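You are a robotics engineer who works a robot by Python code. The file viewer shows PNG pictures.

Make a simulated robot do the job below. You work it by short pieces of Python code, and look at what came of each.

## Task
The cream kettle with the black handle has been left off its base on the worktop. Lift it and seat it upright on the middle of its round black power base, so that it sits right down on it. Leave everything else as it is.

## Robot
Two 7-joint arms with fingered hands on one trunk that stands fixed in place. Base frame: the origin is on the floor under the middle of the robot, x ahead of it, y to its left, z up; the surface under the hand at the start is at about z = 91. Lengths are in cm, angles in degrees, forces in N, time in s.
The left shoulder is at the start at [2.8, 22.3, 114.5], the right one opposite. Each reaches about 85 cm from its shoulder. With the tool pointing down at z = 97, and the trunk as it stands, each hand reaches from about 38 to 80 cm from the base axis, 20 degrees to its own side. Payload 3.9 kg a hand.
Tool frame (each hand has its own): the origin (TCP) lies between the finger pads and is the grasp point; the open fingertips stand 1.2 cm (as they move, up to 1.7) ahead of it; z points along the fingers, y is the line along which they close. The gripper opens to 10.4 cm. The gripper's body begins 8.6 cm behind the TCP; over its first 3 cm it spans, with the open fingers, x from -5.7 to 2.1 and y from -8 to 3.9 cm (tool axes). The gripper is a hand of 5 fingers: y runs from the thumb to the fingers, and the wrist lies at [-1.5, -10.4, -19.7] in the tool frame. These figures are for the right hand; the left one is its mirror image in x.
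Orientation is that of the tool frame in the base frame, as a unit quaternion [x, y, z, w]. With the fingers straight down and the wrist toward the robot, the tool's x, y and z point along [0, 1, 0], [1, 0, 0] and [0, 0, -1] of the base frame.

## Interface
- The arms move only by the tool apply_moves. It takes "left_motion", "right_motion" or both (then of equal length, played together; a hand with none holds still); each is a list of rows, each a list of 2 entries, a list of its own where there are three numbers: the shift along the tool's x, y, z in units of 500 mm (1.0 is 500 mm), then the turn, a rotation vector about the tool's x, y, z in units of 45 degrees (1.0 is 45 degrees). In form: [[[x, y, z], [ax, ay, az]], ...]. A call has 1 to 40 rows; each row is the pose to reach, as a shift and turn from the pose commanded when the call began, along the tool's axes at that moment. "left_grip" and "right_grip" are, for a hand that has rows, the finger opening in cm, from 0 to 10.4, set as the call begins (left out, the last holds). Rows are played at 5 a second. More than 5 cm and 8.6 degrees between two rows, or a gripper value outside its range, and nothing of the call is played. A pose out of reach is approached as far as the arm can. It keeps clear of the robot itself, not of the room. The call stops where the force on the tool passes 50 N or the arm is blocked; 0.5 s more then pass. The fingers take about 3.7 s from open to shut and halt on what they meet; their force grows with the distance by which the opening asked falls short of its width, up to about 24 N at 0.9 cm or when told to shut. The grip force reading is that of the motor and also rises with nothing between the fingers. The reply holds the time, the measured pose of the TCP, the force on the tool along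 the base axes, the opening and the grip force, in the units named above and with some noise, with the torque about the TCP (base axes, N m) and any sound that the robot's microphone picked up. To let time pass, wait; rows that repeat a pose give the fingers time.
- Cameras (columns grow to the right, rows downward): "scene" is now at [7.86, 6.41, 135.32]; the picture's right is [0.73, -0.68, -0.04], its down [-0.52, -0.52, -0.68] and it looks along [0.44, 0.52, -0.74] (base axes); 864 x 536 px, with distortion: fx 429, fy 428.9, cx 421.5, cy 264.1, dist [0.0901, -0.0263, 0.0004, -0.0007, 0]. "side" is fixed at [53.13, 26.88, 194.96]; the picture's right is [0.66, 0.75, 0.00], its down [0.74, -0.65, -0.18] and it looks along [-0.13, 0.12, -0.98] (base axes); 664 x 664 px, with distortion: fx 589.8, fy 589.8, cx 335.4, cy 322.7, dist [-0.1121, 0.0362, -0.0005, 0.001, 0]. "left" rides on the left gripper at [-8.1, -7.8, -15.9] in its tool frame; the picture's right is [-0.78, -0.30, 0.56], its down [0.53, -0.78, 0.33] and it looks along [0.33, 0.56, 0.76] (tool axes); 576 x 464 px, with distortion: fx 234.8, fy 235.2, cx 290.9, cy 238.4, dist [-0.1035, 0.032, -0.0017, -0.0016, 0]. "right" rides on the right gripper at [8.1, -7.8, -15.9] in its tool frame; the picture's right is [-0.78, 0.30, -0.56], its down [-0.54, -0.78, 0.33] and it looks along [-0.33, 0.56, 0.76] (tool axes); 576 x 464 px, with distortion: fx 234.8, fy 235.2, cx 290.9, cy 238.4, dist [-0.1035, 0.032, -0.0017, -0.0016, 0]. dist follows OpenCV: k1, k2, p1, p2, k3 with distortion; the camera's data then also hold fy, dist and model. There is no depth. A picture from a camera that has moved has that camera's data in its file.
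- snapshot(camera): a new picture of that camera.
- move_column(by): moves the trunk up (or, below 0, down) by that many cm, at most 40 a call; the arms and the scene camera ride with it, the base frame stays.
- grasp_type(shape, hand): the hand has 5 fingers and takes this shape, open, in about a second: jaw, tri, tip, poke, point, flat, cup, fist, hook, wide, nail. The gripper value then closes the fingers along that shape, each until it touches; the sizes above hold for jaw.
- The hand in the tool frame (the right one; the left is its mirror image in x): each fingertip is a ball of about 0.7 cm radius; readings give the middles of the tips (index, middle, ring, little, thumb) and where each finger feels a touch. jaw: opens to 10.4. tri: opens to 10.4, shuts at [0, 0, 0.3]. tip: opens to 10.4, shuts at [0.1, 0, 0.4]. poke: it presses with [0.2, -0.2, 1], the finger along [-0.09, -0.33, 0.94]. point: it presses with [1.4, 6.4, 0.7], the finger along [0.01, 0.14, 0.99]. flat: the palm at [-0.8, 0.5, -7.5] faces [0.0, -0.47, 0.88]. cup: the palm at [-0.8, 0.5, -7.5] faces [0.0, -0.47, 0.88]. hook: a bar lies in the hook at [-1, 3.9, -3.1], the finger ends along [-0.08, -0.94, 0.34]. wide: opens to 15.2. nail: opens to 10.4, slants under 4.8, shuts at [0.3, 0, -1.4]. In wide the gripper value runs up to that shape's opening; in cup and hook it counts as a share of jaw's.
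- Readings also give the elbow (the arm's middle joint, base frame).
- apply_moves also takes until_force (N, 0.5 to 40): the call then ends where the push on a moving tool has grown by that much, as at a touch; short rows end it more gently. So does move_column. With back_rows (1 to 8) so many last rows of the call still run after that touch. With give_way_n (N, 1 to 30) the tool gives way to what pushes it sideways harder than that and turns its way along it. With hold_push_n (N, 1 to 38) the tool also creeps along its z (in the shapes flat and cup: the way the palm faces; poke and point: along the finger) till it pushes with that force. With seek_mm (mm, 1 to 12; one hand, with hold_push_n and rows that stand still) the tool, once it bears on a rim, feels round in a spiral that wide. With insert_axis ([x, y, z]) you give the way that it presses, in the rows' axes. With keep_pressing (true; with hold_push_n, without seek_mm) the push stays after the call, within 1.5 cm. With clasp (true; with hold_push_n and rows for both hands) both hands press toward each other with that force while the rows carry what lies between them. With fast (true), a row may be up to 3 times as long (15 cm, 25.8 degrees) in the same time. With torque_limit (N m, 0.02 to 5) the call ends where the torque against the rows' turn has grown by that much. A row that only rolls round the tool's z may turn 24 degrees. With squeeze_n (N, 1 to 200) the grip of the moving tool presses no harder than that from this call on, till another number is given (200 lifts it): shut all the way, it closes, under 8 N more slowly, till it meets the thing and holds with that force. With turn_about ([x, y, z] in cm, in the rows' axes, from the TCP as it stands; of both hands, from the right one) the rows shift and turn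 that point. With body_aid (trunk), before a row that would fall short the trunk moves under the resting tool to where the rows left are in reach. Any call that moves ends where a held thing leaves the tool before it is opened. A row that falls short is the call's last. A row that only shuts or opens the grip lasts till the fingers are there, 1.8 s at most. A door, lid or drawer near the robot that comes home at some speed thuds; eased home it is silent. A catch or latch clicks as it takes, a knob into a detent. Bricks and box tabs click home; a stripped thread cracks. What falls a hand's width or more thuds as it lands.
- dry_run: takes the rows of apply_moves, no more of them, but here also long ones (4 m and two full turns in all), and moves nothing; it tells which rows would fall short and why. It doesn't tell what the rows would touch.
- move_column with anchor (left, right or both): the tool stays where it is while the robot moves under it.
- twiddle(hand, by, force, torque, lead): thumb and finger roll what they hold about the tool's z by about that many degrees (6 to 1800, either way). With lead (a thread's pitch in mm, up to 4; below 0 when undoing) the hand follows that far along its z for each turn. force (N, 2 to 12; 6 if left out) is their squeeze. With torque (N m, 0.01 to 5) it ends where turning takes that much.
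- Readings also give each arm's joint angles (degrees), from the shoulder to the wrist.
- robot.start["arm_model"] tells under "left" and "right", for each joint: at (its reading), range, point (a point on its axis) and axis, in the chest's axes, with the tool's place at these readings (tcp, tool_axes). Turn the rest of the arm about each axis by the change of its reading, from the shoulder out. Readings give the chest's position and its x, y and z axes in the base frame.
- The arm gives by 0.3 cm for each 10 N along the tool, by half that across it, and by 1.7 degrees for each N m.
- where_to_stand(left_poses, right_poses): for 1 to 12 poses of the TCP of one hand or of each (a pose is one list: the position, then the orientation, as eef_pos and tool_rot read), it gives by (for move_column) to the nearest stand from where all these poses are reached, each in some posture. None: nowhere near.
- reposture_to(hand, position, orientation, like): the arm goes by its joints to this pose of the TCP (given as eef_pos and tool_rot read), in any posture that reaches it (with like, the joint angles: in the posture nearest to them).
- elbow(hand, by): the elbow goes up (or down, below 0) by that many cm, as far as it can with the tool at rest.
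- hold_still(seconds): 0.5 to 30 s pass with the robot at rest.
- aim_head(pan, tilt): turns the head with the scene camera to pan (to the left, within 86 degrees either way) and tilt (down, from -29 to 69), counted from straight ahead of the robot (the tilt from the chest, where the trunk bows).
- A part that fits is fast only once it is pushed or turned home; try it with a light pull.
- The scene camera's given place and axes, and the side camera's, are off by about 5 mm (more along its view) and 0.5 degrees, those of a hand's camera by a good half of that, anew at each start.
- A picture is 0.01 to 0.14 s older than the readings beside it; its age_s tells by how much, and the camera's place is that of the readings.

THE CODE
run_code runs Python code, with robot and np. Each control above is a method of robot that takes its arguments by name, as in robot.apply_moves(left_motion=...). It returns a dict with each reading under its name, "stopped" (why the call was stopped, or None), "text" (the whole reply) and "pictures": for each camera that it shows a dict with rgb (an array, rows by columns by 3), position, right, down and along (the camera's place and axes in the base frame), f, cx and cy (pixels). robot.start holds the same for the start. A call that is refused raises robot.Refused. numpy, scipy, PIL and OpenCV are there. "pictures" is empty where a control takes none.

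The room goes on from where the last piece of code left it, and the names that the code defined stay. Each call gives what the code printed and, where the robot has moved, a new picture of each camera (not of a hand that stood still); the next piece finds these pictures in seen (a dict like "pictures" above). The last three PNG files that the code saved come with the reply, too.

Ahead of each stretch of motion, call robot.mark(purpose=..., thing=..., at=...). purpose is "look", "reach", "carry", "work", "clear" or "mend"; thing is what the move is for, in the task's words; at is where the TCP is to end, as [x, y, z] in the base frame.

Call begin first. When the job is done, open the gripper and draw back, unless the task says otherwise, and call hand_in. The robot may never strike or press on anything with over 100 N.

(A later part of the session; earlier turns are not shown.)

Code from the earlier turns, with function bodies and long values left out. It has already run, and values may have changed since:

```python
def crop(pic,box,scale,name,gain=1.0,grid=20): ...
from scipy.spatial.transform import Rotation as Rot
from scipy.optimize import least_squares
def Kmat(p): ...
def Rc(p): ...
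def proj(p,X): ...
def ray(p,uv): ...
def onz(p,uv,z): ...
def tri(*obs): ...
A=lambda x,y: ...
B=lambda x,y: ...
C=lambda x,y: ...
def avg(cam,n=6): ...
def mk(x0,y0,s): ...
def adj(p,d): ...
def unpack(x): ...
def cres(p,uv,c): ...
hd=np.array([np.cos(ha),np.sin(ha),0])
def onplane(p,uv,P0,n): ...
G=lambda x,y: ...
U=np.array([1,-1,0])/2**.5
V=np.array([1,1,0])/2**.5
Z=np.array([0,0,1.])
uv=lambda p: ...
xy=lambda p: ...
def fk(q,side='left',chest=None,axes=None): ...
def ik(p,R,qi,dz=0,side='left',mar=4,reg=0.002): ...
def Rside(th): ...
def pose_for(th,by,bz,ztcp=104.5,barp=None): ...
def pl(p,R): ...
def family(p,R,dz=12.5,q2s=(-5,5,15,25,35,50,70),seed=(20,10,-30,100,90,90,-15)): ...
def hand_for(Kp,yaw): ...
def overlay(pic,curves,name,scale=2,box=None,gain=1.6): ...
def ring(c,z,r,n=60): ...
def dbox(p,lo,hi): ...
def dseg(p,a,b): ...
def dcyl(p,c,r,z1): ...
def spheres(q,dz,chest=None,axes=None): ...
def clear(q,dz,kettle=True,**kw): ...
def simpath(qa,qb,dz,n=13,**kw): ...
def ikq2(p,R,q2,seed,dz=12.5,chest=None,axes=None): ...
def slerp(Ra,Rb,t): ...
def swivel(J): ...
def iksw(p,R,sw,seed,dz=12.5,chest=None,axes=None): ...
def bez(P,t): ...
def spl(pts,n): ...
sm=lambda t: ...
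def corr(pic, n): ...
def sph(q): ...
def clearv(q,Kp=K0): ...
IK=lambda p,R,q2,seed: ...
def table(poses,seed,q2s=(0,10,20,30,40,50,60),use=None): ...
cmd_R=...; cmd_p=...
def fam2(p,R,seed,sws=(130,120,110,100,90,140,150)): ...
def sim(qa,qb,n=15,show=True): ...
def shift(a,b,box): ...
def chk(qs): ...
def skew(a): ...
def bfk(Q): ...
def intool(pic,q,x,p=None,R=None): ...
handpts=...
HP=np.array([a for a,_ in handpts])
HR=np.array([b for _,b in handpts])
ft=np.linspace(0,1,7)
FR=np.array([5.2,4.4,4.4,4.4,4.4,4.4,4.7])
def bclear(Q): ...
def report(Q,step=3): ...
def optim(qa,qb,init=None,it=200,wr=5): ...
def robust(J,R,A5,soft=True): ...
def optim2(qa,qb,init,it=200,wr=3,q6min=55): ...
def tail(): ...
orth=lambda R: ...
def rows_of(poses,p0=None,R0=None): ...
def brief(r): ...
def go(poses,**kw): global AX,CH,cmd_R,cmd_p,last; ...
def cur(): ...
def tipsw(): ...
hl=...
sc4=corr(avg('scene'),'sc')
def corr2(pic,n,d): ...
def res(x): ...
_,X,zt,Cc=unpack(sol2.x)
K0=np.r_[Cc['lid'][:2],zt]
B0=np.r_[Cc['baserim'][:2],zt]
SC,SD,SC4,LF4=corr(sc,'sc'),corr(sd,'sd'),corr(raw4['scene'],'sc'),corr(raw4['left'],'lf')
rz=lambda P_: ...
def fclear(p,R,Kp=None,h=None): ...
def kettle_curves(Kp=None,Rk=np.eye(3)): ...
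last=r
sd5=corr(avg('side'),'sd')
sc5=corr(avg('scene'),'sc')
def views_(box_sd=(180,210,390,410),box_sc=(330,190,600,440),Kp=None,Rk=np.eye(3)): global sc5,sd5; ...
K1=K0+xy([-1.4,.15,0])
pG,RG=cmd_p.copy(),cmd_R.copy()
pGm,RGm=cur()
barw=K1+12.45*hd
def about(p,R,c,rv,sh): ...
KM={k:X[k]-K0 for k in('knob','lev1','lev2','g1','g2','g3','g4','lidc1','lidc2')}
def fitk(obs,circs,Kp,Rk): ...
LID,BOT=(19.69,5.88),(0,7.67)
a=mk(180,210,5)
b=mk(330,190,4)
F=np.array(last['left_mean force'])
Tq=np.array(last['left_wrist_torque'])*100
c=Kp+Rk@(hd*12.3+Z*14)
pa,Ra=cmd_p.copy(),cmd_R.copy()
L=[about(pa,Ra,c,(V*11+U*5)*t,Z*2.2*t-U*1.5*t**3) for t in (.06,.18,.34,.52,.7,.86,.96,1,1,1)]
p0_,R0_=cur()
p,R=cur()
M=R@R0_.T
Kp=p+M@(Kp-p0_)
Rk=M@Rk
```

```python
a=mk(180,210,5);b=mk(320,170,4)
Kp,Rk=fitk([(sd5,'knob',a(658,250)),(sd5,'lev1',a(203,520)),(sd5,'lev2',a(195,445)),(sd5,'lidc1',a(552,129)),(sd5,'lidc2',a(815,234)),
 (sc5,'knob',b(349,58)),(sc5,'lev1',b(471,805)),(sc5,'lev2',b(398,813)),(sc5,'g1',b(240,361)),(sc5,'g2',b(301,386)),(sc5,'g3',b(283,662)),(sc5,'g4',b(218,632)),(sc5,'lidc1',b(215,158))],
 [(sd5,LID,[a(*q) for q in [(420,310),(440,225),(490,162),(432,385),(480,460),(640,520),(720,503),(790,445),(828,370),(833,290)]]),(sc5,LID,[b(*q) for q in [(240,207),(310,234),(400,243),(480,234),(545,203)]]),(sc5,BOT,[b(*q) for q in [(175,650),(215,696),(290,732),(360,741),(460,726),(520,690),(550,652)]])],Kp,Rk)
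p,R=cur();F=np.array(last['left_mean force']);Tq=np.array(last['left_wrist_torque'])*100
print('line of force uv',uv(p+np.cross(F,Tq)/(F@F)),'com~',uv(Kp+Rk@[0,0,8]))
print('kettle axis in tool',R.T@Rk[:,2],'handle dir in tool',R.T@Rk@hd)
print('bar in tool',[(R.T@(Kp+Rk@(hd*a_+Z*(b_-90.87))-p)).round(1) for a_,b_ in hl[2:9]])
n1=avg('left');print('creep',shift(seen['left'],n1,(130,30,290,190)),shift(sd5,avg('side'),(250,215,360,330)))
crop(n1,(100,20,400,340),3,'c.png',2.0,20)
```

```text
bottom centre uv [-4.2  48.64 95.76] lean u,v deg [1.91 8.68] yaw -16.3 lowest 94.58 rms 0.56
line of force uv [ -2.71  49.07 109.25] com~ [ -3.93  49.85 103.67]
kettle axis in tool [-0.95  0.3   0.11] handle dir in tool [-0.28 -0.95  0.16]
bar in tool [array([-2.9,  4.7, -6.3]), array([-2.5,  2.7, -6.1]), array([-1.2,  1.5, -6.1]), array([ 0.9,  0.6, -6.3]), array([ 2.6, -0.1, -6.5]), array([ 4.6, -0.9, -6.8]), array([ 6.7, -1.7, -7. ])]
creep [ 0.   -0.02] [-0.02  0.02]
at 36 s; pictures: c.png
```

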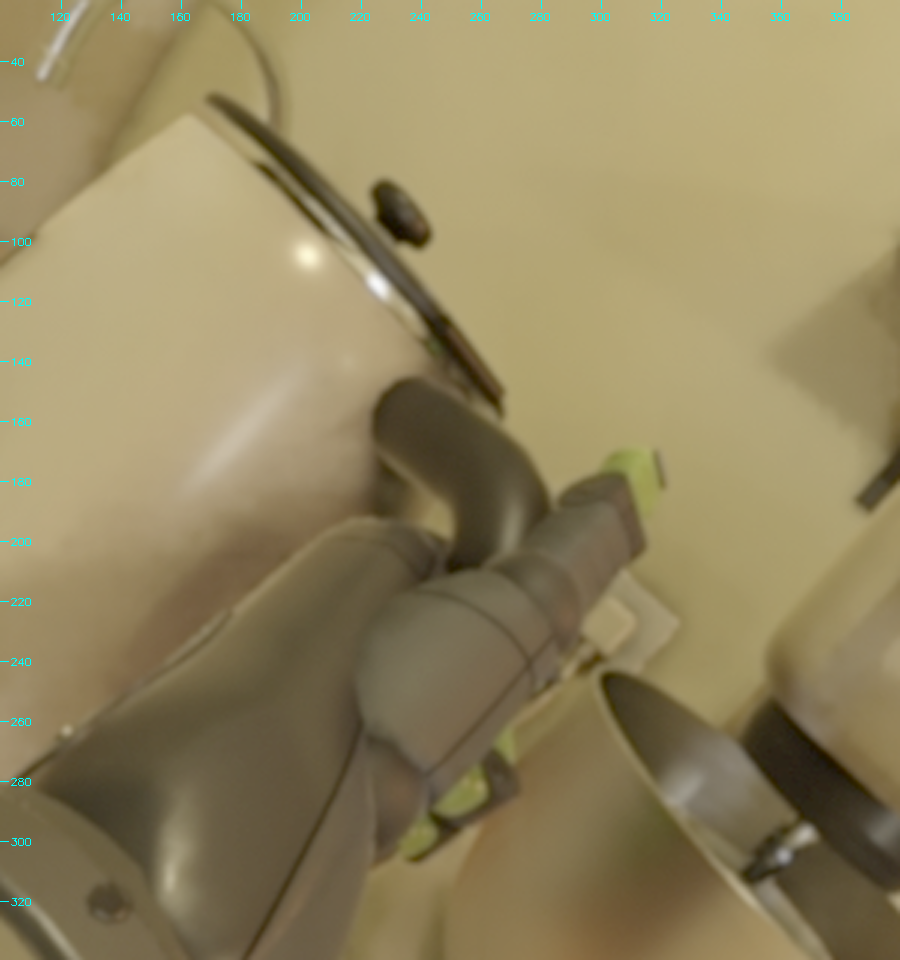

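```python
def inhand():
    # kettle pose relative to the commanded tool pose (so the arm's sag is included)
    return cmd_R.T@(Kp-cmd_p),cmd_R.T@Rk
kp_t,kR_t=inhand()
def tool_for(P_,R_):
    Rt=R_@kR_t.T;return P_-Rt@kp_t,Rt
Rz=lambda d:Rot.from_euler('z',d,degrees=True).as_matrix()
Rend=Rz(-27);Pend=np.r_[B0[:2],95.2]
ctrl=[Kp,Kp+xy([-6,7,1.2]),Pend+xy([3,-12,2.0]),Pend]
N=24;carry=[];kpath=[]
h=uv(Rk@hd);Rup=Rz(np.degrees(np.arctan2(h[1],h[0]))-.5)
for i in range(1,N+1):
    t=sm(i/N);P_=bez(ctrl,t);R_=slerp(Rk@Rup.T,np.eye(3),sm(i/12))@slerp(Rup,Rend,t);kpath.append((P_,R_));carry.append(tool_for(P_,R_))
q=np.array(last['left_joint angles'])
for i in range(1,N,2):
    row=[];q=IK(*carry[i],25,q)
    for q2 in (10,25,40,55):
        qq=IK(*carry[i],q2,q);o,pp,_,J=bclear(qq);P_,R_=kpath[i]
        c=J[0,3]*(1-ft)[:,None]+J[0,5]*ft[:,None]
        dk=(dseg(c,P_,P_+R_[:,2]*19)-7.5-FR).min();dlv=(dseg(c,P_,P_+R_@(KM['lev1']+KM['lev2'])/2)-.6-FR).min()
        row.append('q5 %4.0f q6 %4.0f top %.1f ket %4.1f lev %.1f'%(qq[4],qq[5],o[0,0],dk,dlv))
    print(i,uv(carry[i][0]).round(0),'mix %.1f'%o[0,3],' | '.join(row))
print(robot.dry_run(left_motion=rows_of(carry+[tool_for(Pend-[0,0,3.5],Rend)]))['text'])
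```

```text
1 [ 11.  53. 109.] mix 0.7 q5   96 q6   81 top 5.6 ket 10.8 lev 5.4 | q5  107 q6  100 top 2.4 ket  6.8 lev 1.9 | q5  130 q6  126 top 10.0 ket  0.2 lev 2.2 | q5  142 q6  125 top 11.4 ket  0.3 lev 4.3
3 [ 10.  54. 110.] mix 0.5 q5   95 q6   77 top 6.1 ket 11.5 lev 6.1 | q5  105 q6   95 top 2.3 ket  8.0 lev 3.0 | q5  122 q6  118 top 9.3 ket  2.4 lev 1.5 | q5  140 q6  125 top 11.0 ket  0.6 lev 4.7
5 [  9.  55. 110.] mix 0.0 q5   95 q6   71 top 6.1 ket 12.4 lev 7.2 | q5  104 q6   89 top 2.5 ket  9.8 lev 4.7 | q5  116 q6  109 top 7.5 ket  5.4 lev 2.3 | q5  139 q6  125 top 10.3 ket  1.0 lev 4.7
7 [  7.  57. 111.] mix -0.9 q5   95 q6   64 top 5.6 ket 12.8 lev 8.6 | q5  103 q6   80 top 3.0 ket 11.4 lev 6.2 | q5  113 q6   98 top 6.4 ket  8.2 lev 4.2 | q5  138 q6  124 top 9.3 ket  2.1 lev 5.3
9 [  4.  60. 111.] mix -0.9 q5   96 q6   55 top 4.9 ket 12.8 lev 9.6 | q5  104 q6   71 top 3.6 ket 12.6 lev 7.9 | q5  112 q6   88 top 6.0 ket 10.7 lev 6.1 | q5  126 q6  106 top 8.8 ket  7.3 lev 5.4
11 [  2.  64. 111.] mix 0.4 q5   99 q6   46 top 4.0 ket 12.8 lev 10.4 | q5  106 q6   62 top 3.8 ket 12.8 lev 9.3 | q5  113 q6   77 top 6.0 ket 12.4 lev 7.9 | q5  124 q6   93 top 8.6 ket 10.5 lev 7.0
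13 [ -0.  68. 111.] mix 3.0 q5  101 q6   36 top 3.2 ket 12.8 lev 10.4 | q5  108 q6   52 top 3.5 ket 12.8 lev 10.2 | q5  115 q6   67 top 6.2 ket 12.8 lev 9.3 | q5  124 q6   82 top 8.5 ket 12.3 lev 8.7
15 [ -2.  72. 111.] mix 6.3 q5  101 q6   26 top 2.7 ket 12.8 lev 10.4 | q5  107 q6   43 top 3.1 ket 12.8 lev 10.4 | q5  115 q6   58 top 6.3 ket 12.8 lev 10.1 | q5  124 q6   72 top 8.3 ket 12.8 lev 9.7
17 [ -3.  76. 110.] mix 9.3 q5   96 q6   18 top 2.3 ket 12.8 lev 10.4 | q5  105 q6   35 top 2.7 ket 12.8 lev 10.4 | q5  113 q6   50 top 6.5 ket 12.8 lev 10.4 | q5  123 q6   65 top 7.9 ket 12.8 lev 10.4
19 [ -4.  79. 110.] mix 11.5 q5   85 q6   11 top 2.1 ket 12.8 lev 10.4 | q5  100 q6   29 top 2.7 ket 12.8 lev 10.4 | q5  111 q6   44 top 6.7 ket 12.8 lev 10.4 | q5  121 q6   59 top 7.6 ket 12.8 lev 10.4
21 [ -5.  81. 110.] mix 12.0 q5   62 q6    7 top 2.1 ket 12.8 lev 10.4 | q5   95 q6   25 top 3.0 ket 12.8 lev 10.4 | q5  108 q6   41 top 6.9 ket 12.8 lev 10.4 | q5  120 q6   56 top 7.3 ket 12.8 lev 10.4
23 [ -5.  81. 110.] mix 12.2 q5   46 q6    6 top 2.3 ket 12.8 lev 10.4 | q5   93 q6   23 top 3.1 ket 12.8 lev 10.4 | q5  107 q6   40 top 7.0 ket 12.8 lev 10.4 | q5  119 q6   55 top 7.2 ket 12.8 lev 10.4
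every row is in reach
left fingertips at the last pose, as now bent (base frame): [[48.9, 61.3, 106.8], [48.3, 60.0, 104.5], [48.4, 59.9, 102.7], [48.9, 61.7, 101.4], [48.8, 63.0, 112.4]]
at 36 s; pictures: scene, side
```

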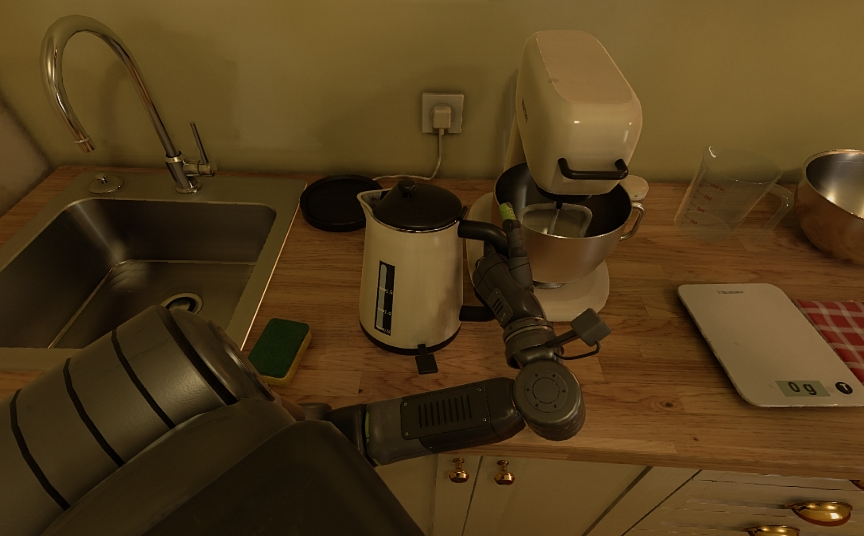

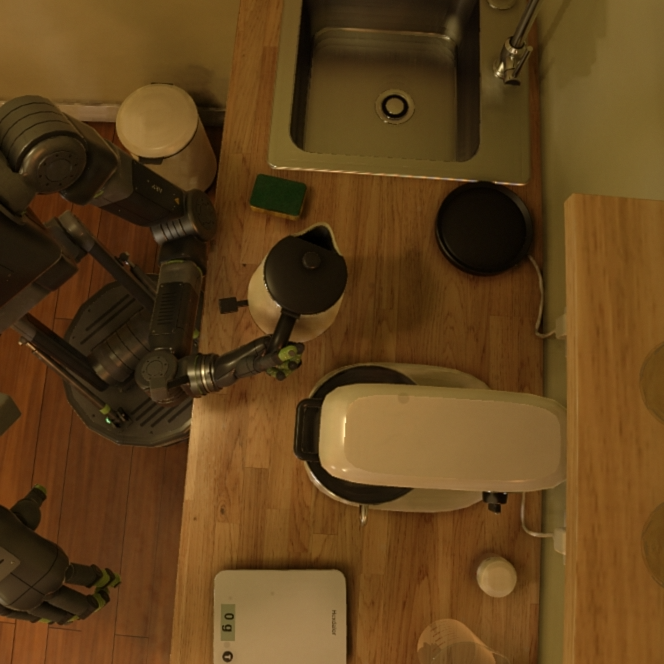

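```python
HPjaw,HRjaw=HP.copy(),HR.copy()
hk=[(t,.9) for t in last['left_fingertips']]+[([-.8,4,-3.5],1.05),([1.1,3.2,-2.8],1.05),([1.1,0,-3.5],1),([2.9,3,-3],1.),([4.6,2.7,-4.2],.9),([-4.6,1.2,-6],1.3),([-2.6,-1.5,-8.5],1.7)]+[handpts[i] for i in (9,10,13,14,15,16)]
HP=np.array([a for a,_ in hk]);HR=np.array([b for _,b in hk])
print('plug',uv(tri((SC4,(442,117)),(SD,(559,327)))[0]))
Rend=Rz(-16);Pend=np.r_[B0[:2],95.2]
ctrl=[Kp,Kp+xy([-8,4,1.2]),Pend+xy([0,-17,2.2]),Pend]
N=26;carry=[];kpath=[]
for i in range(1,N+1):
    t=sm(i/N);P_=bez(ctrl,t);R_=slerp(Rk@Rup.T,np.eye(3),sm(i/13))@slerp(Rup,Rend,t);kpath.append((P_,R_));carry.append(tool_for(P_,R_))
q=np.array(last['left_joint angles'])
for i in range(1,N,2):
    row=[];q=IK(*carry[i],25,q)
    for q2 in (15,25,40):
        qq=IK(*carry[i],q2,q);o,pp,_,J=bclear(qq);P_,R_=kpath[i]
        c=J[0,3]*(1-ft)[:,None]+J[0,5]*ft[:,None]
        dk=(dseg(c,P_,P_+R_[:,2]*19)-7.5-FR).min();dlv=(dseg(c,P_,P_+R_@(KM['lev1']+KM['lev2'])/2)-.6-FR).min()
        row.append('q6 %4.0f top %.1f spg %.1f ket %4.1f lev %.1f'%(qq[5],o[0,0],o[0,4],dk,dlv))
    print(i,uv(P_).round(1),'mix %.1f'%o[0,3],' | '.join(row))
print(robot.dry_run(left_motion=rows_of(carry+[tool_for(Pend-[0,0,3.5],Rend)]))['text'])
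```

```text
plug [  0.21  90.45 107.67]
1 [-4.6 48.8 95.8] mix 4.1 q6   88 top 3.5 spg 8.5 ket  9.5 lev 4.3 | q6  100 top 2.4 spg 3.5 ket  6.7 lev 1.8 | q6  127 top 10.1 spg 9.7 ket -0.1 lev 2.3
3 [-5.7 49.5 96. ] mix 4.6 q6   85 top 4.1 spg 9.1 ket 10.3 lev 4.9 | q6   97 top 2.3 spg 4.1 ket  7.5 lev 2.5 | q6  121 top 9.7 spg 7.0 ket  1.5 lev 1.4
5 [-7.4 50.7 96.2] mix 5.2 q6   81 top 4.9 spg 10.0 ket 11.1 lev 5.7 | q6   93 top 2.4 spg 5.2 ket  8.7 lev 3.7 | q6  113 top 7.7 spg 5.0 ket  3.7 lev 1.5
7 [-9.6 52.6 96.4] mix 6.0 q6   75 top 5.6 spg 10.7 ket 12.1 lev 6.7 | q6   87 top 3.0 spg 6.5 ket 10.3 lev 5.1 | q6  105 top 6.5 spg 4.2 ket  6.3 lev 2.6
9 [-12.   55.3  96.6] mix 7.1 q6   69 top 5.3 spg 10.2 ket 12.7 lev 7.9 | q6   80 top 3.8 spg 7.3 ket 11.6 lev 6.4 | q6   97 top 6.0 spg 4.5 ket  8.5 lev 4.5
11 [-14.3  58.7  96.7] mix 8.4 q6   62 top 4.7 spg 8.8 ket 12.8 lev 9.1 | q6   72 top 4.2 spg 6.5 ket 12.5 lev 7.7 | q6   89 top 5.9 spg 5.1 ket 10.5 lev 5.9
13 [-16.5  62.7  96.7] mix 10.0 q6   54 top 3.9 spg 7.1 ket 12.8 lev 9.7 | q6   65 top 4.0 spg 5.2 ket 12.8 lev 9.0 | q6   80 top 6.1 spg 5.2 ket 12.0 lev 7.4
15 [-18.2  67.1  96.6] mix 9.7 q6   47 top 3.3 spg 5.5 ket 12.8 lev 10.4 | q6   57 top 3.4 spg 3.8 ket 12.8 lev 9.7 | q6   73 top 6.2 spg 5.0 ket 12.8 lev 8.7
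17 [-19.5  71.5  96.3] mix 9.2 q6   40 top 2.6 spg 4.6 ket 12.8 lev 10.4 | q6   50 top 2.8 spg 3.1 ket 12.8 lev 10.3 | q6   66 top 6.4 spg 4.9 ket 12.8 lev 9.5
19 [-20.2  75.7  96. ] mix 8.5 q6   33 top 1.9 spg 4.5 ket 12.8 lev 10.4 | q6   44 top 2.7 spg 2.5 ket 12.8 lev 10.4 | q6   60 top 6.8 spg 4.7 ket 12.8 lev 10.1
21 [-20.6  79.1  95.6] mix 8.2 q6   28 top 2.3 spg 5.3 ket 12.8 lev 10.4 | q6   40 top 3.4 spg 2.8 ket 12.8 lev 10.4 | q6   55 top 7.4 spg 4.9 ket 12.8 lev 10.4
23 [-20.7  81.5  95.3] mix 8.2 q6   25 top 3.2 spg 5.8 ket 12.8 lev 10.4 | q6   37 top 4.2 spg 2.9 ket 12.8 lev 10.4 | q6   53 top 7.3 spg 5.3 ket 12.8 lev 10.4
25 [-20.7  82.3  95.2] mix 8.2 q6   25 top 3.7 spg 6.2 ket 12.8 lev 10.4 | q6   36 top 4.5 spg 3.1 ket 12.8 lev 10.4 | q6   52 top 7.2 spg 5.6 ket 12.8 lev 10.4
every row is in reach
left fingertips at the last pose, as now bent (base frame): [[51.0, 62.5, 106.7], [50.7, 61.1, 104.5], [50.8, 61.1, 102.7], [50.9, 62.9, 101.4], [50.6, 64.1, 112.4]]
at 36 s; pictures: scene, side
```

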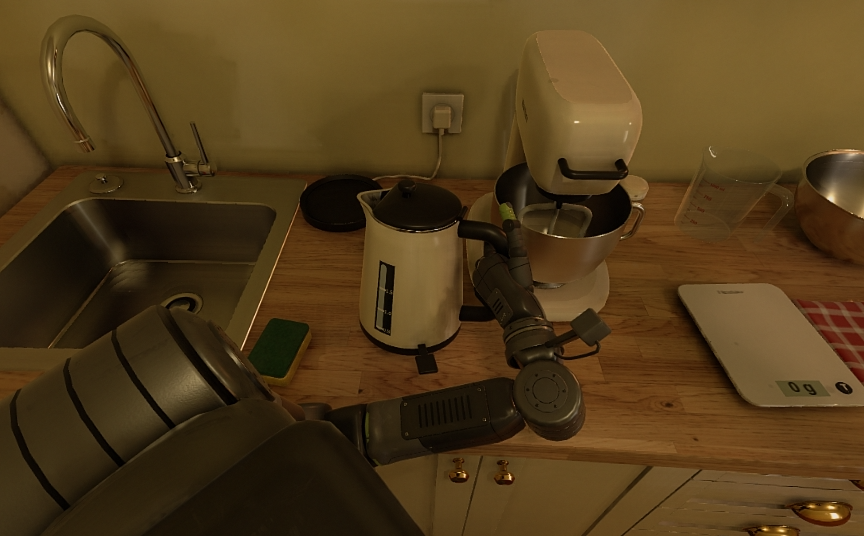

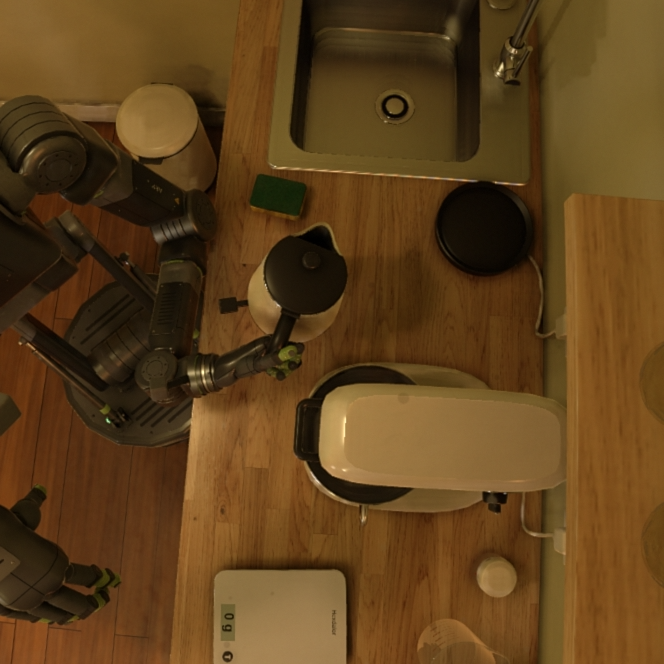

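```python
Pend=np.r_[B0[:2],95.6];ctrl=[Kp,Kp+xy([-8,4,1.6]),Pend+xy([0,-17,2.2]),Pend];carry=[]
for i in range(1,N+1):
    t=sm(i/N);P_=bez(ctrl,t);R_=slerp(Rk@Rup.T,np.eye(3),sm(i/13))@slerp(Rup,Rend,t);carry.append(tool_for(P_,R_))
robot.mark(purpose='carry',thing='kettle',at=carry[-1][0].round(1).tolist())
r=go(carry)
Kp,Rk=cmd_p+cmd_R@kp_t,cmd_R@kR_t
views_(Kp=Kp,Rk=Rk,box_sd=(370,140,570,340),box_sc=(220,30,480,290))
```

```text
clock: 42.3
left_eef_pos: [55.85, 63.41, 110.0]
left_tool_rot: [-0.016, 0.667, 0.24, 0.705]
left_wrist_force: [0.0, 0.2, -12.3]
left_wrist_torque: [-0.98, -1.57, 0.0]
left_grip_width: 0.46
left_finger_force: 24.2
left_shape: hook
left_fingertips: [[-0.75, 1.16, -4.78], [0.86, -0.78, -6.0], [2.62, -1.28, -6.07], [4.44, -0.07, -5.61], [-5.45, 4.29, -3.9]]
left_touch: [[-1.31, 3.0, -6.6], [0.98, -0.4, -6.22], [2.6, -1.0, -6.35], [4.3, -0.22, -6.0], [-3.63, 2.07, -5.98]]
left_joint angles: [20.2, 44.9, -14.8, 72.9, 116.3, 57.1, 3.1]
left_elbow: [10.96, 44.95, 106.21]
left joints allow a turn about the tool's z of: [210.0, -60.0]
trunk travel left (down, up): [-39.0, 0.1]
chest position: [-2.67, 0.53, 127.58]
err [-0.06 -0.03 -0.11] [-0.38  0.23 -0.06]
at 42 s; pictures: scene, left, side, a.png, b.png
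```

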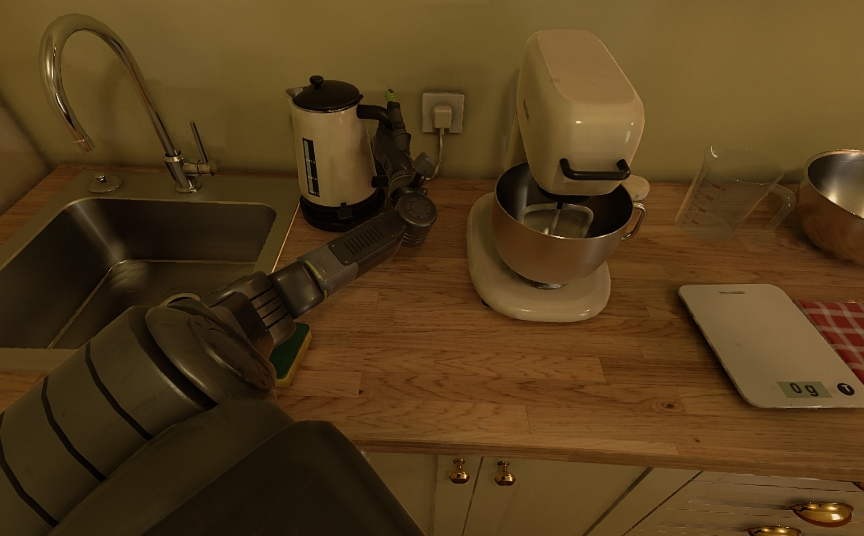

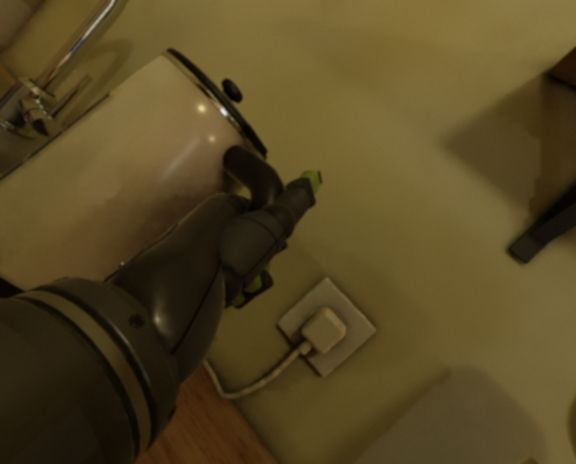

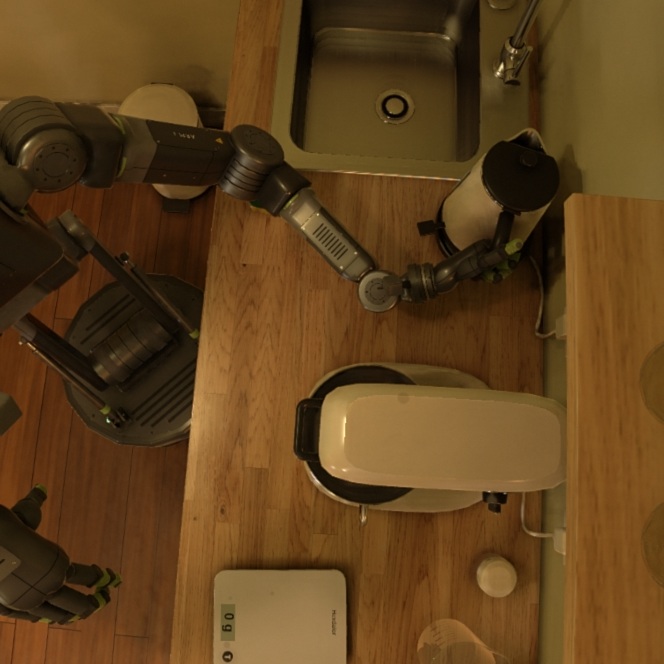

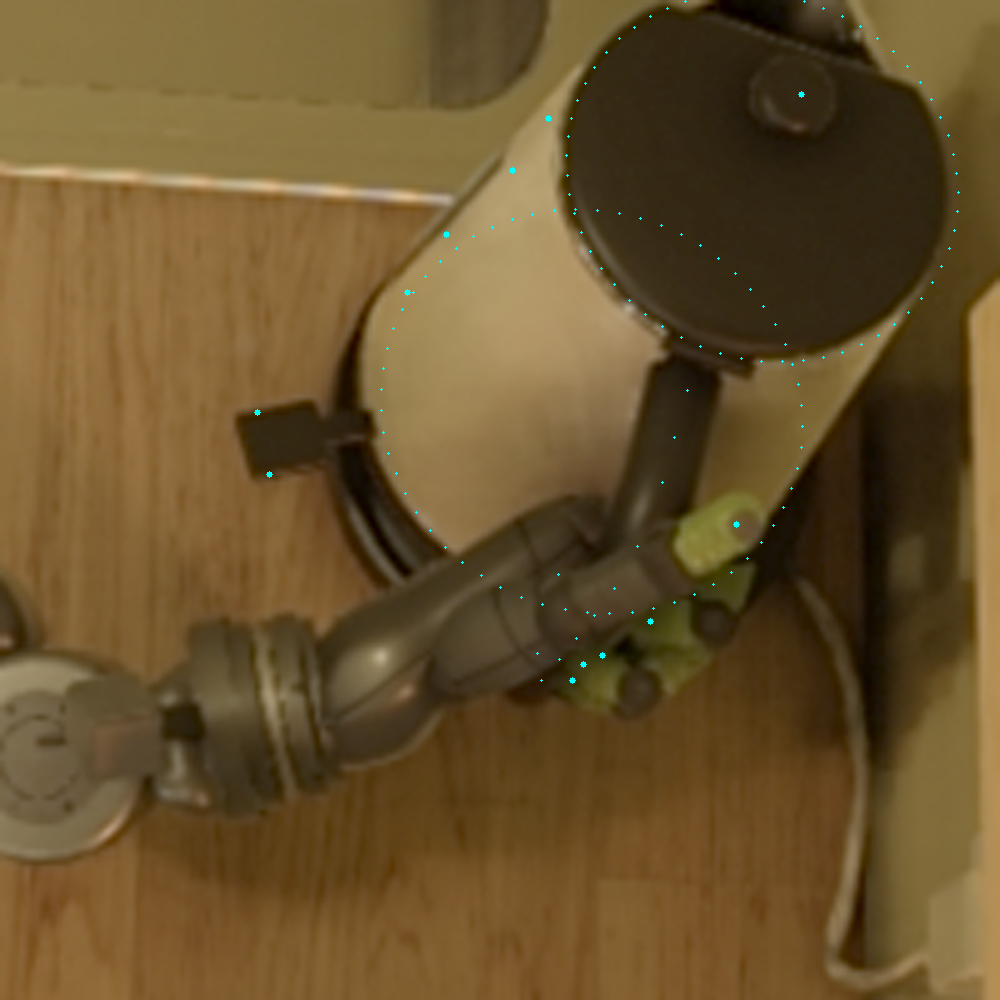

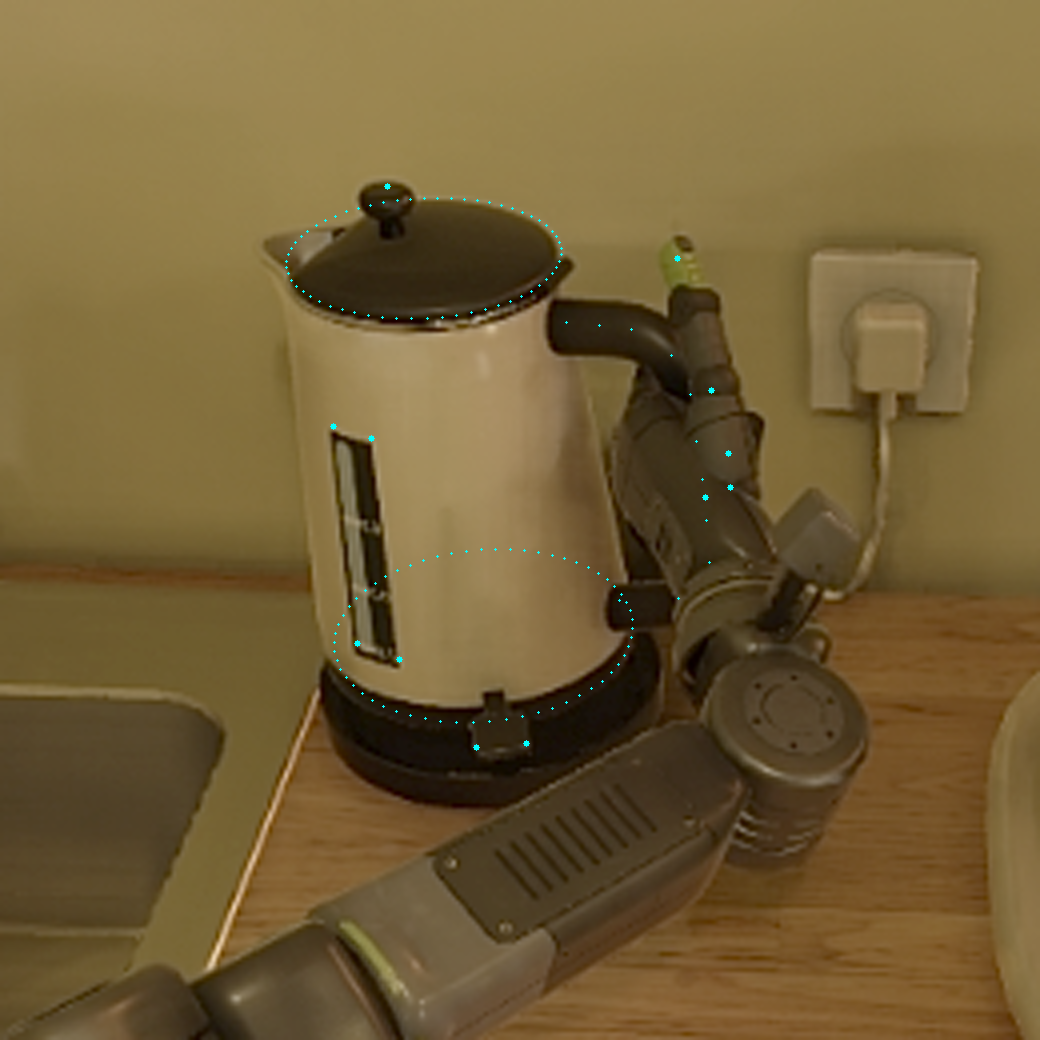

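```python
def align_scene(pic):
    # re-aim the scene camera on fixed things, against the picture in which the base was fitted
    refs=[((415,85,475,145),xy([0.2,92,107.7])),((160,140,220,200),xy([-55,86,95])),((640,380,700,430),X['knotB']),((540,140,640,200),xy([18,53,119.6]))]
    tg=[proj(SC4,P_)[0]+shift(sc4,pic,bx) for bx,P_ in refs]
    f=lambda d:np.r_[np.concatenate([proj(adj(pic,d),P_)[0]-t for (_,P_),t in zip(refs,tg)])/.2,d[:3]/.1,d[3:]/.2]
    s=least_squares(f,np.zeros(6));print('scene re-aim',s.x);return adj(pic,s.x)
sc5=align_scene(sc5)
a=mk(370,140,5);b=mk(220,30,4)
Kp,Rk=fitk([(sd5,'knob',a(794,92)),(sd5,'lev1',a(251,477)),(sd5,'lev2',a(235,413)),(sd5,'lidc1',a(668,5)),(sd5,'lidc2',a(917,90)),
 (sc5,'knob',b(386,191)),(sc5,'lev1',b(528,751)),(sc5,'lev2',b(477,756)),(sc5,'g1',b(331,431)),(sc5,'g2',b(371,444)),(sc5,'g3',b(401,667)),(sc5,'g4',b(355,651))],
 [(sd5,LID,[a(*q) for q in [(562,160),(580,85),(625,30),(580,230),(630,300),(790,357),(860,338),(920,283),(948,205),(940,135)]]),(sc5,LID,[b(*q) for q in [(300,294),(350,316),(420,323),(490,312),(540,287)]])],Kp,Rk)
print('offset from base',uv(Kp-B0))
basec=[ring(B0,93.07,8.93,90),ring(B0,zt,8.85,90)]
overlay(sd5,kettle_curves(Kp,Rk)+basec,'a.png',6,(400,120,570,300),2.2)
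overlay(sc5,kettle_curves(Kp,Rk)+basec,'b.png',6,(270,65,430,245),2.4)
```

```text
scene re-aim [-0.   -0.01  0.02 -0.01 -0.01  0.01]
bottom centre uv [-20.65  81.51  95.38] lean u,v deg [-0.48  1.93] yaw -14.7 lowest 95.11 rms 0.39
offset from base [ 0.02 -0.8   4.4 ]
at 42 s; pictures: a.png, b.png
```

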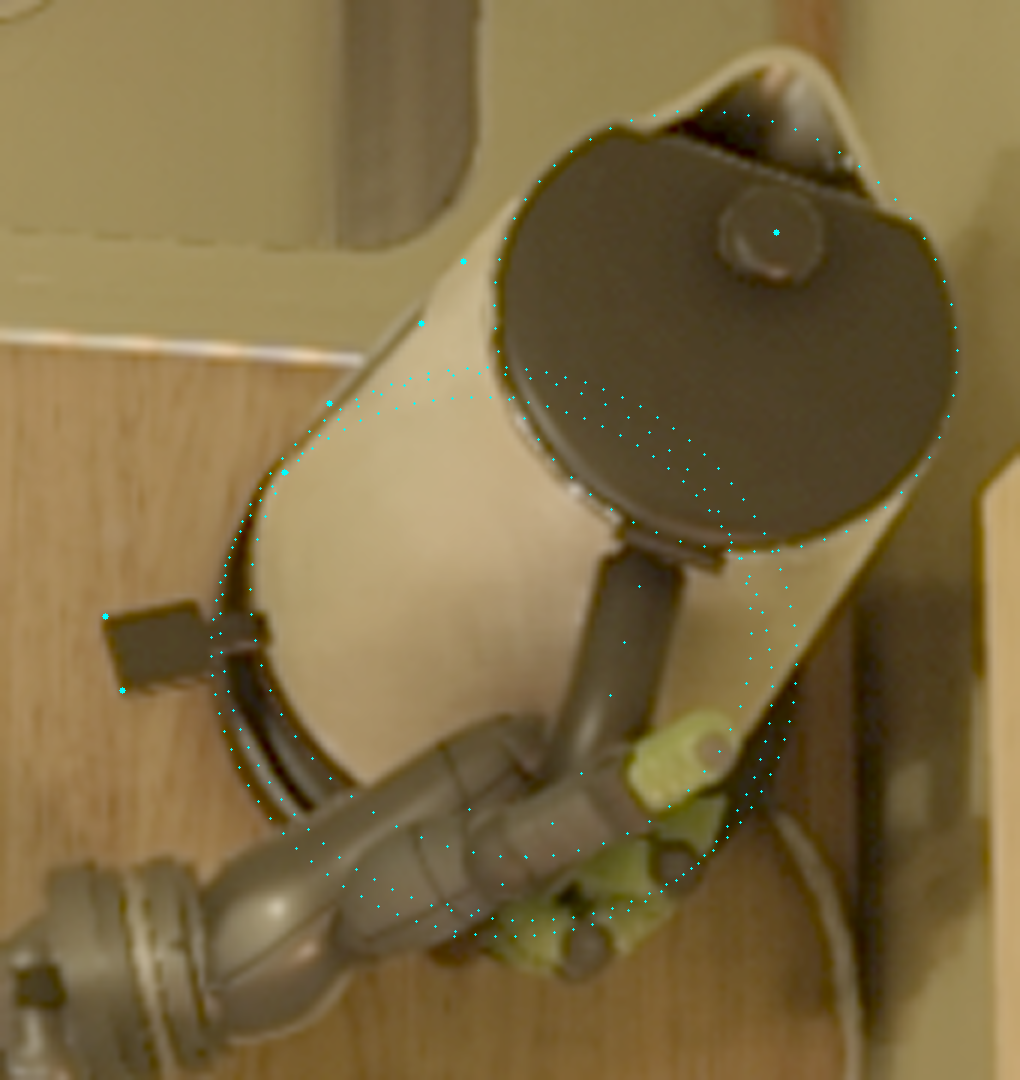

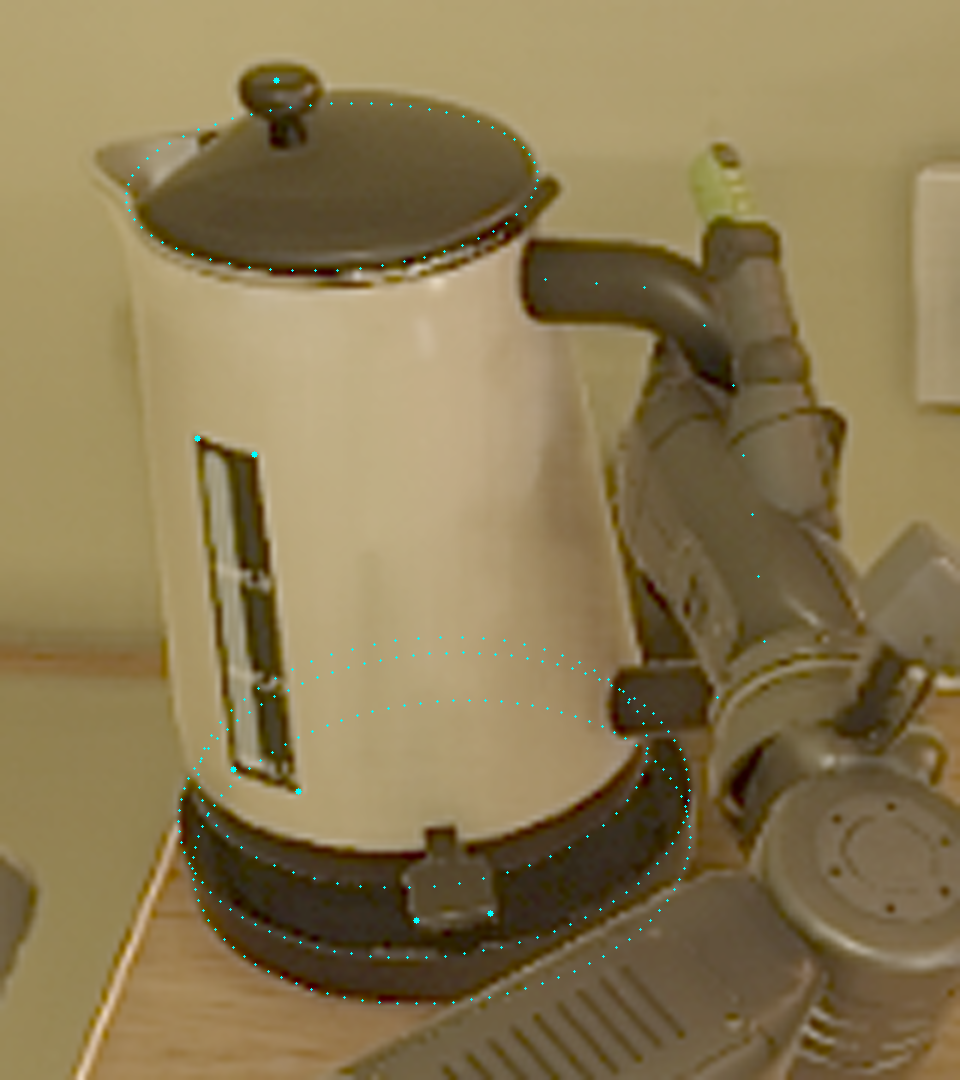

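```python
kp_t,kR_t=inhand();h=uv(Rk@hd);Rup=Rz(np.degrees(np.arctan2(h[1],h[0]))-.5)
L=[]
for t,z in ((.15,95.25),(.45,94.9),(.75,94.5),(.95,94.05),(1,93.6),(1,93.2),(1,92.9),(1,92.65),(1,92.45),(1,92.28),(1,92.12),(1,91.97),(1,91.82),(1,91.67)):
    P_=Kp*(1-t)+B0*t;P_[2]=z;L.append(tool_for(P_,slerp(Rk,Rup,t)))
robot.mark(purpose='carry',thing='kettle',at=tool_for(np.r_[B0[:2],92.3],Rup)[0].round(1).tolist())
r=go(L,until_force=5);print(r['stopped'])
p,R=cur();Kp,Rk=p+R@kp_t,R@kR_t;print(uv(Kp-B0),Kp[2])
sd5=corr(avg('side'),'sd');sc5=align_scene(corr(avg('scene'),'sc'))
Ks=np.r_[B0[:2],92.35]
overlay(sd5,kettle_curves(Ks,Rup)+basec,'a.png',6,(400,120,570,300),2.2)
overlay(sc5,kettle_curves(Ks,Rup)+basec,'b.png',6,(270,65,430,245),2.4)
```

```text
clock: 45.6
left_eef_pos: [56.06, 63.57, 106.96]
left_tool_rot: [-0.008, 0.659, 0.254, 0.708]
left_wrist_force: [0.0, -0.7, -10.2]
left_wrist_torque: [-0.91, -1.37, 0.03]
left_grip_width: 0.45
left_finger_force: 24.0
left_shape: hook
left_fingertips: [[-0.75, 1.16, -4.78], [0.86, -0.78, -6.0], [2.62, -1.28, -6.07], [4.44, -0.07, -5.61], [-5.45, 4.29, -3.9]]
left_touch: [[-1.26, 3.02, -6.58], [0.95, -0.39, -6.15], [2.57, -1.03, -6.35], [4.34, -0.22, -6.02], [-3.64, 2.01, -6.06]]
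left_joint angles: [21.6, 41.5, -16.2, 64.6, 107.5, 56.8, 11.3]
left_elbow: [12.19, 43.7, 105.35]
left joints allow a turn about the tool's z of: [220.0, -60.0]
trunk travel left (down, up): [-39.1, 0.1]
chest position: [-2.58, 0.46, 127.81]
stopped in row 13 (left hand): the force on the tool changed by as much as was asked; the commanded pose now lies on the row's line, as far along as the tool got
err [-0.13 -0.02  0.6 ] [-0.14  0.62  0.38]
stopped in row 13 (left hand): the force on the tool changed by as much as was asked; the commanded pose now lies on the row's line, as far along as the tool got
[-0.15 -0.35  1.41] 92.38128791822346
scene re-aim [-0.   -0.01 -0.02 -0.03 -0.01  0.03]
at 46 s; pictures: scene, left, side, a.png, b.png
```

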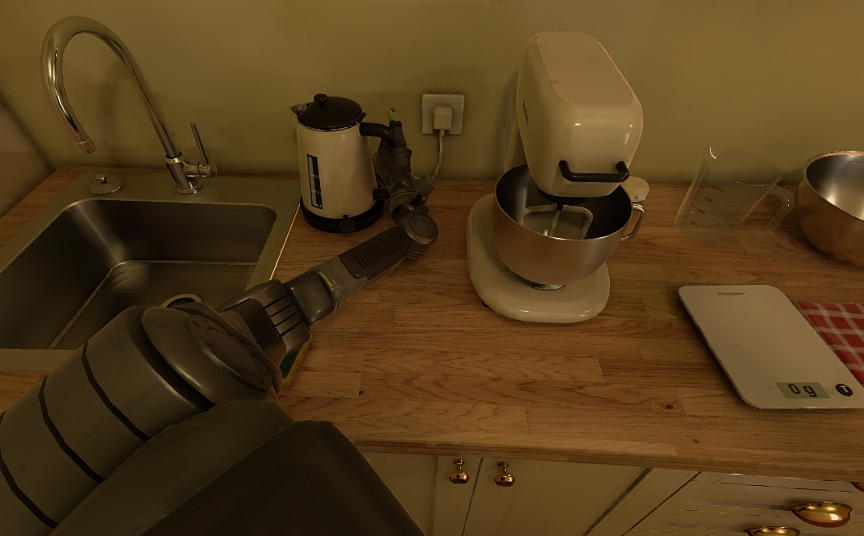

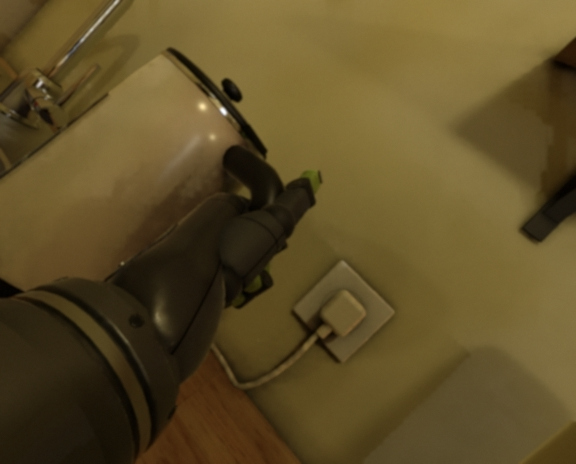

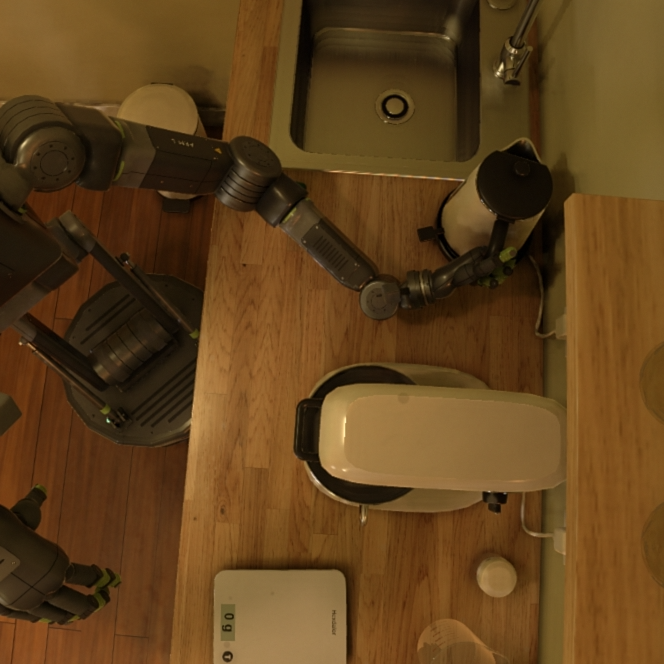

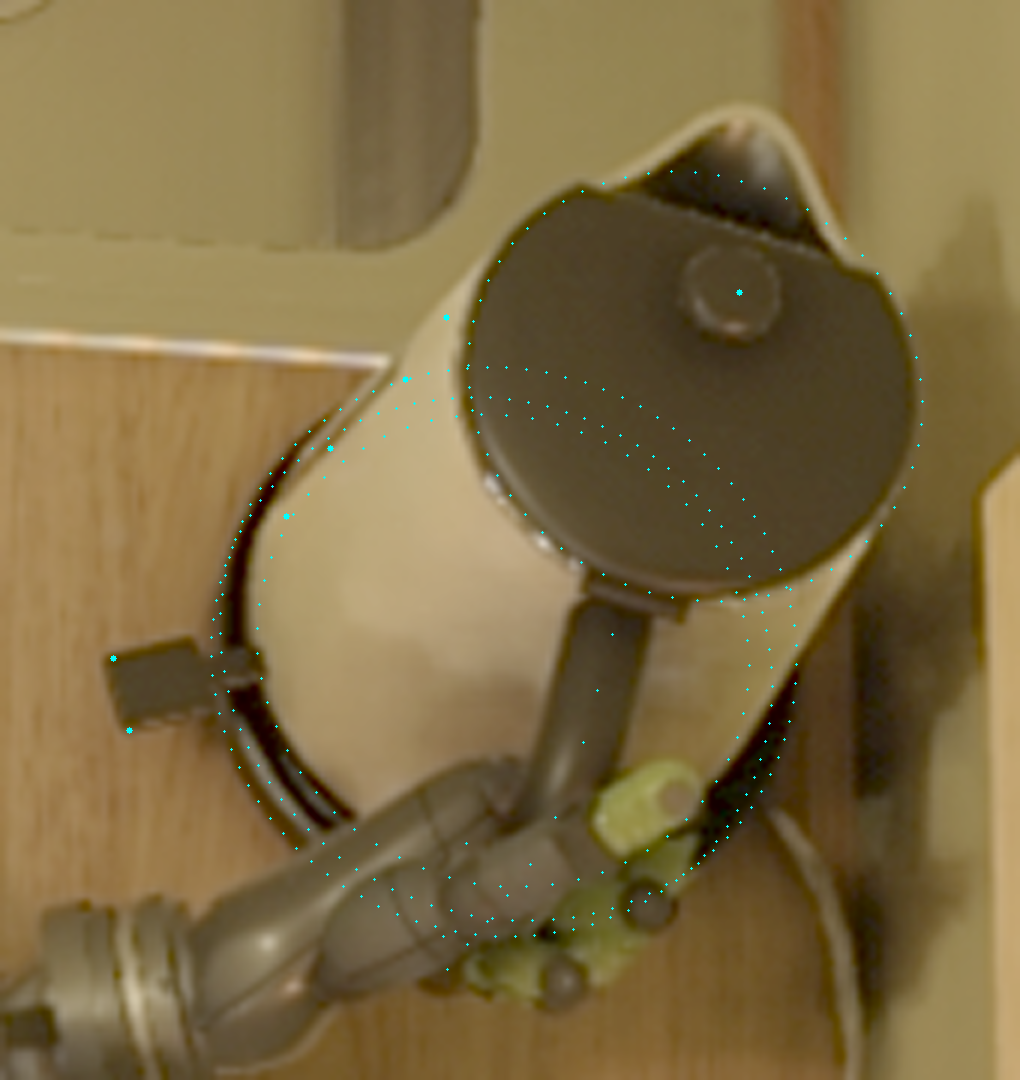

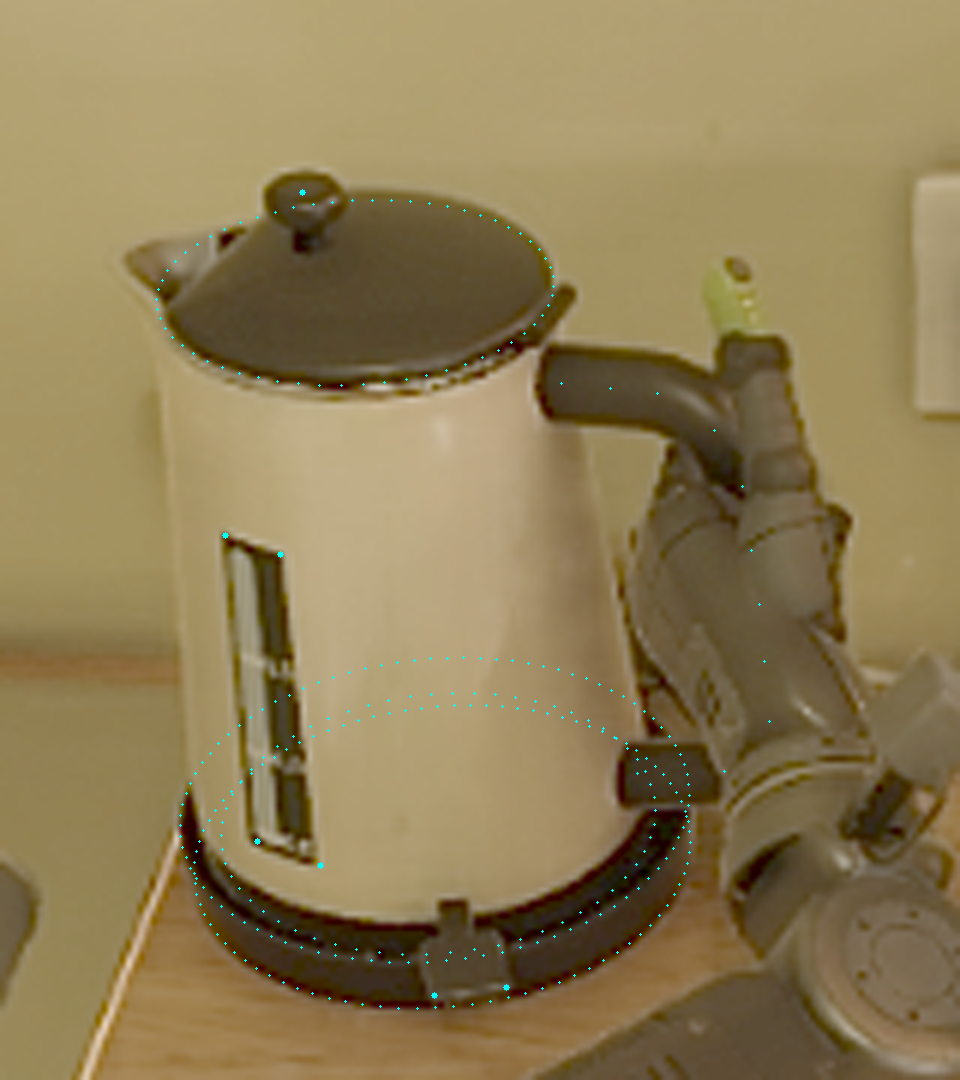

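```python
cmd_R=L[-1][1].copy();cmd_p=L[-1][0].copy();cmd_p[2]=last['left_eef_pos'][2]
a=mk(400,120,6);b=mk(270,65,6)
Kp,Rk=fitk([(sd5,'knob',a(733,290)),(sd5,'lev1',a(120,733)),(sd5,'lev2',a(102,657)),(sd5,'lidc1',a(580,182)),(sd5,'lidc2',a(878,275)),
 (sc5,'knob',b(304,189)),(sc5,'lev1',b(510,986)),(sc5,'lev2',b(432,995)),(sc5,'g1',b(222,533)),(sc5,'g2',b(282,553)),(sc5,'g3',b(320,866)),(sc5,'g4',b(251,843))],
 [(sd5,LID,[a(*q) for q in [(461,370),(480,280),(530,213),(478,450),(530,535),(700,597),(790,577),(865,520),(910,440),(913,360)]]),(sc5,LID,[b(*q) for q in [(185,343),(250,376),(340,388),(430,377),(510,343)]])],Kp,Rk)
print('offset',uv(Kp-B0))
```

```text
bottom centre uv [-20.88  81.96  92.57] lean u,v deg [0.66 0.18] yaw -13.5 lowest 92.48 rms 0.46
offset [-0.2  -0.36  1.6 ]
at 46 s; pictures: none, as the robot has not moved
```

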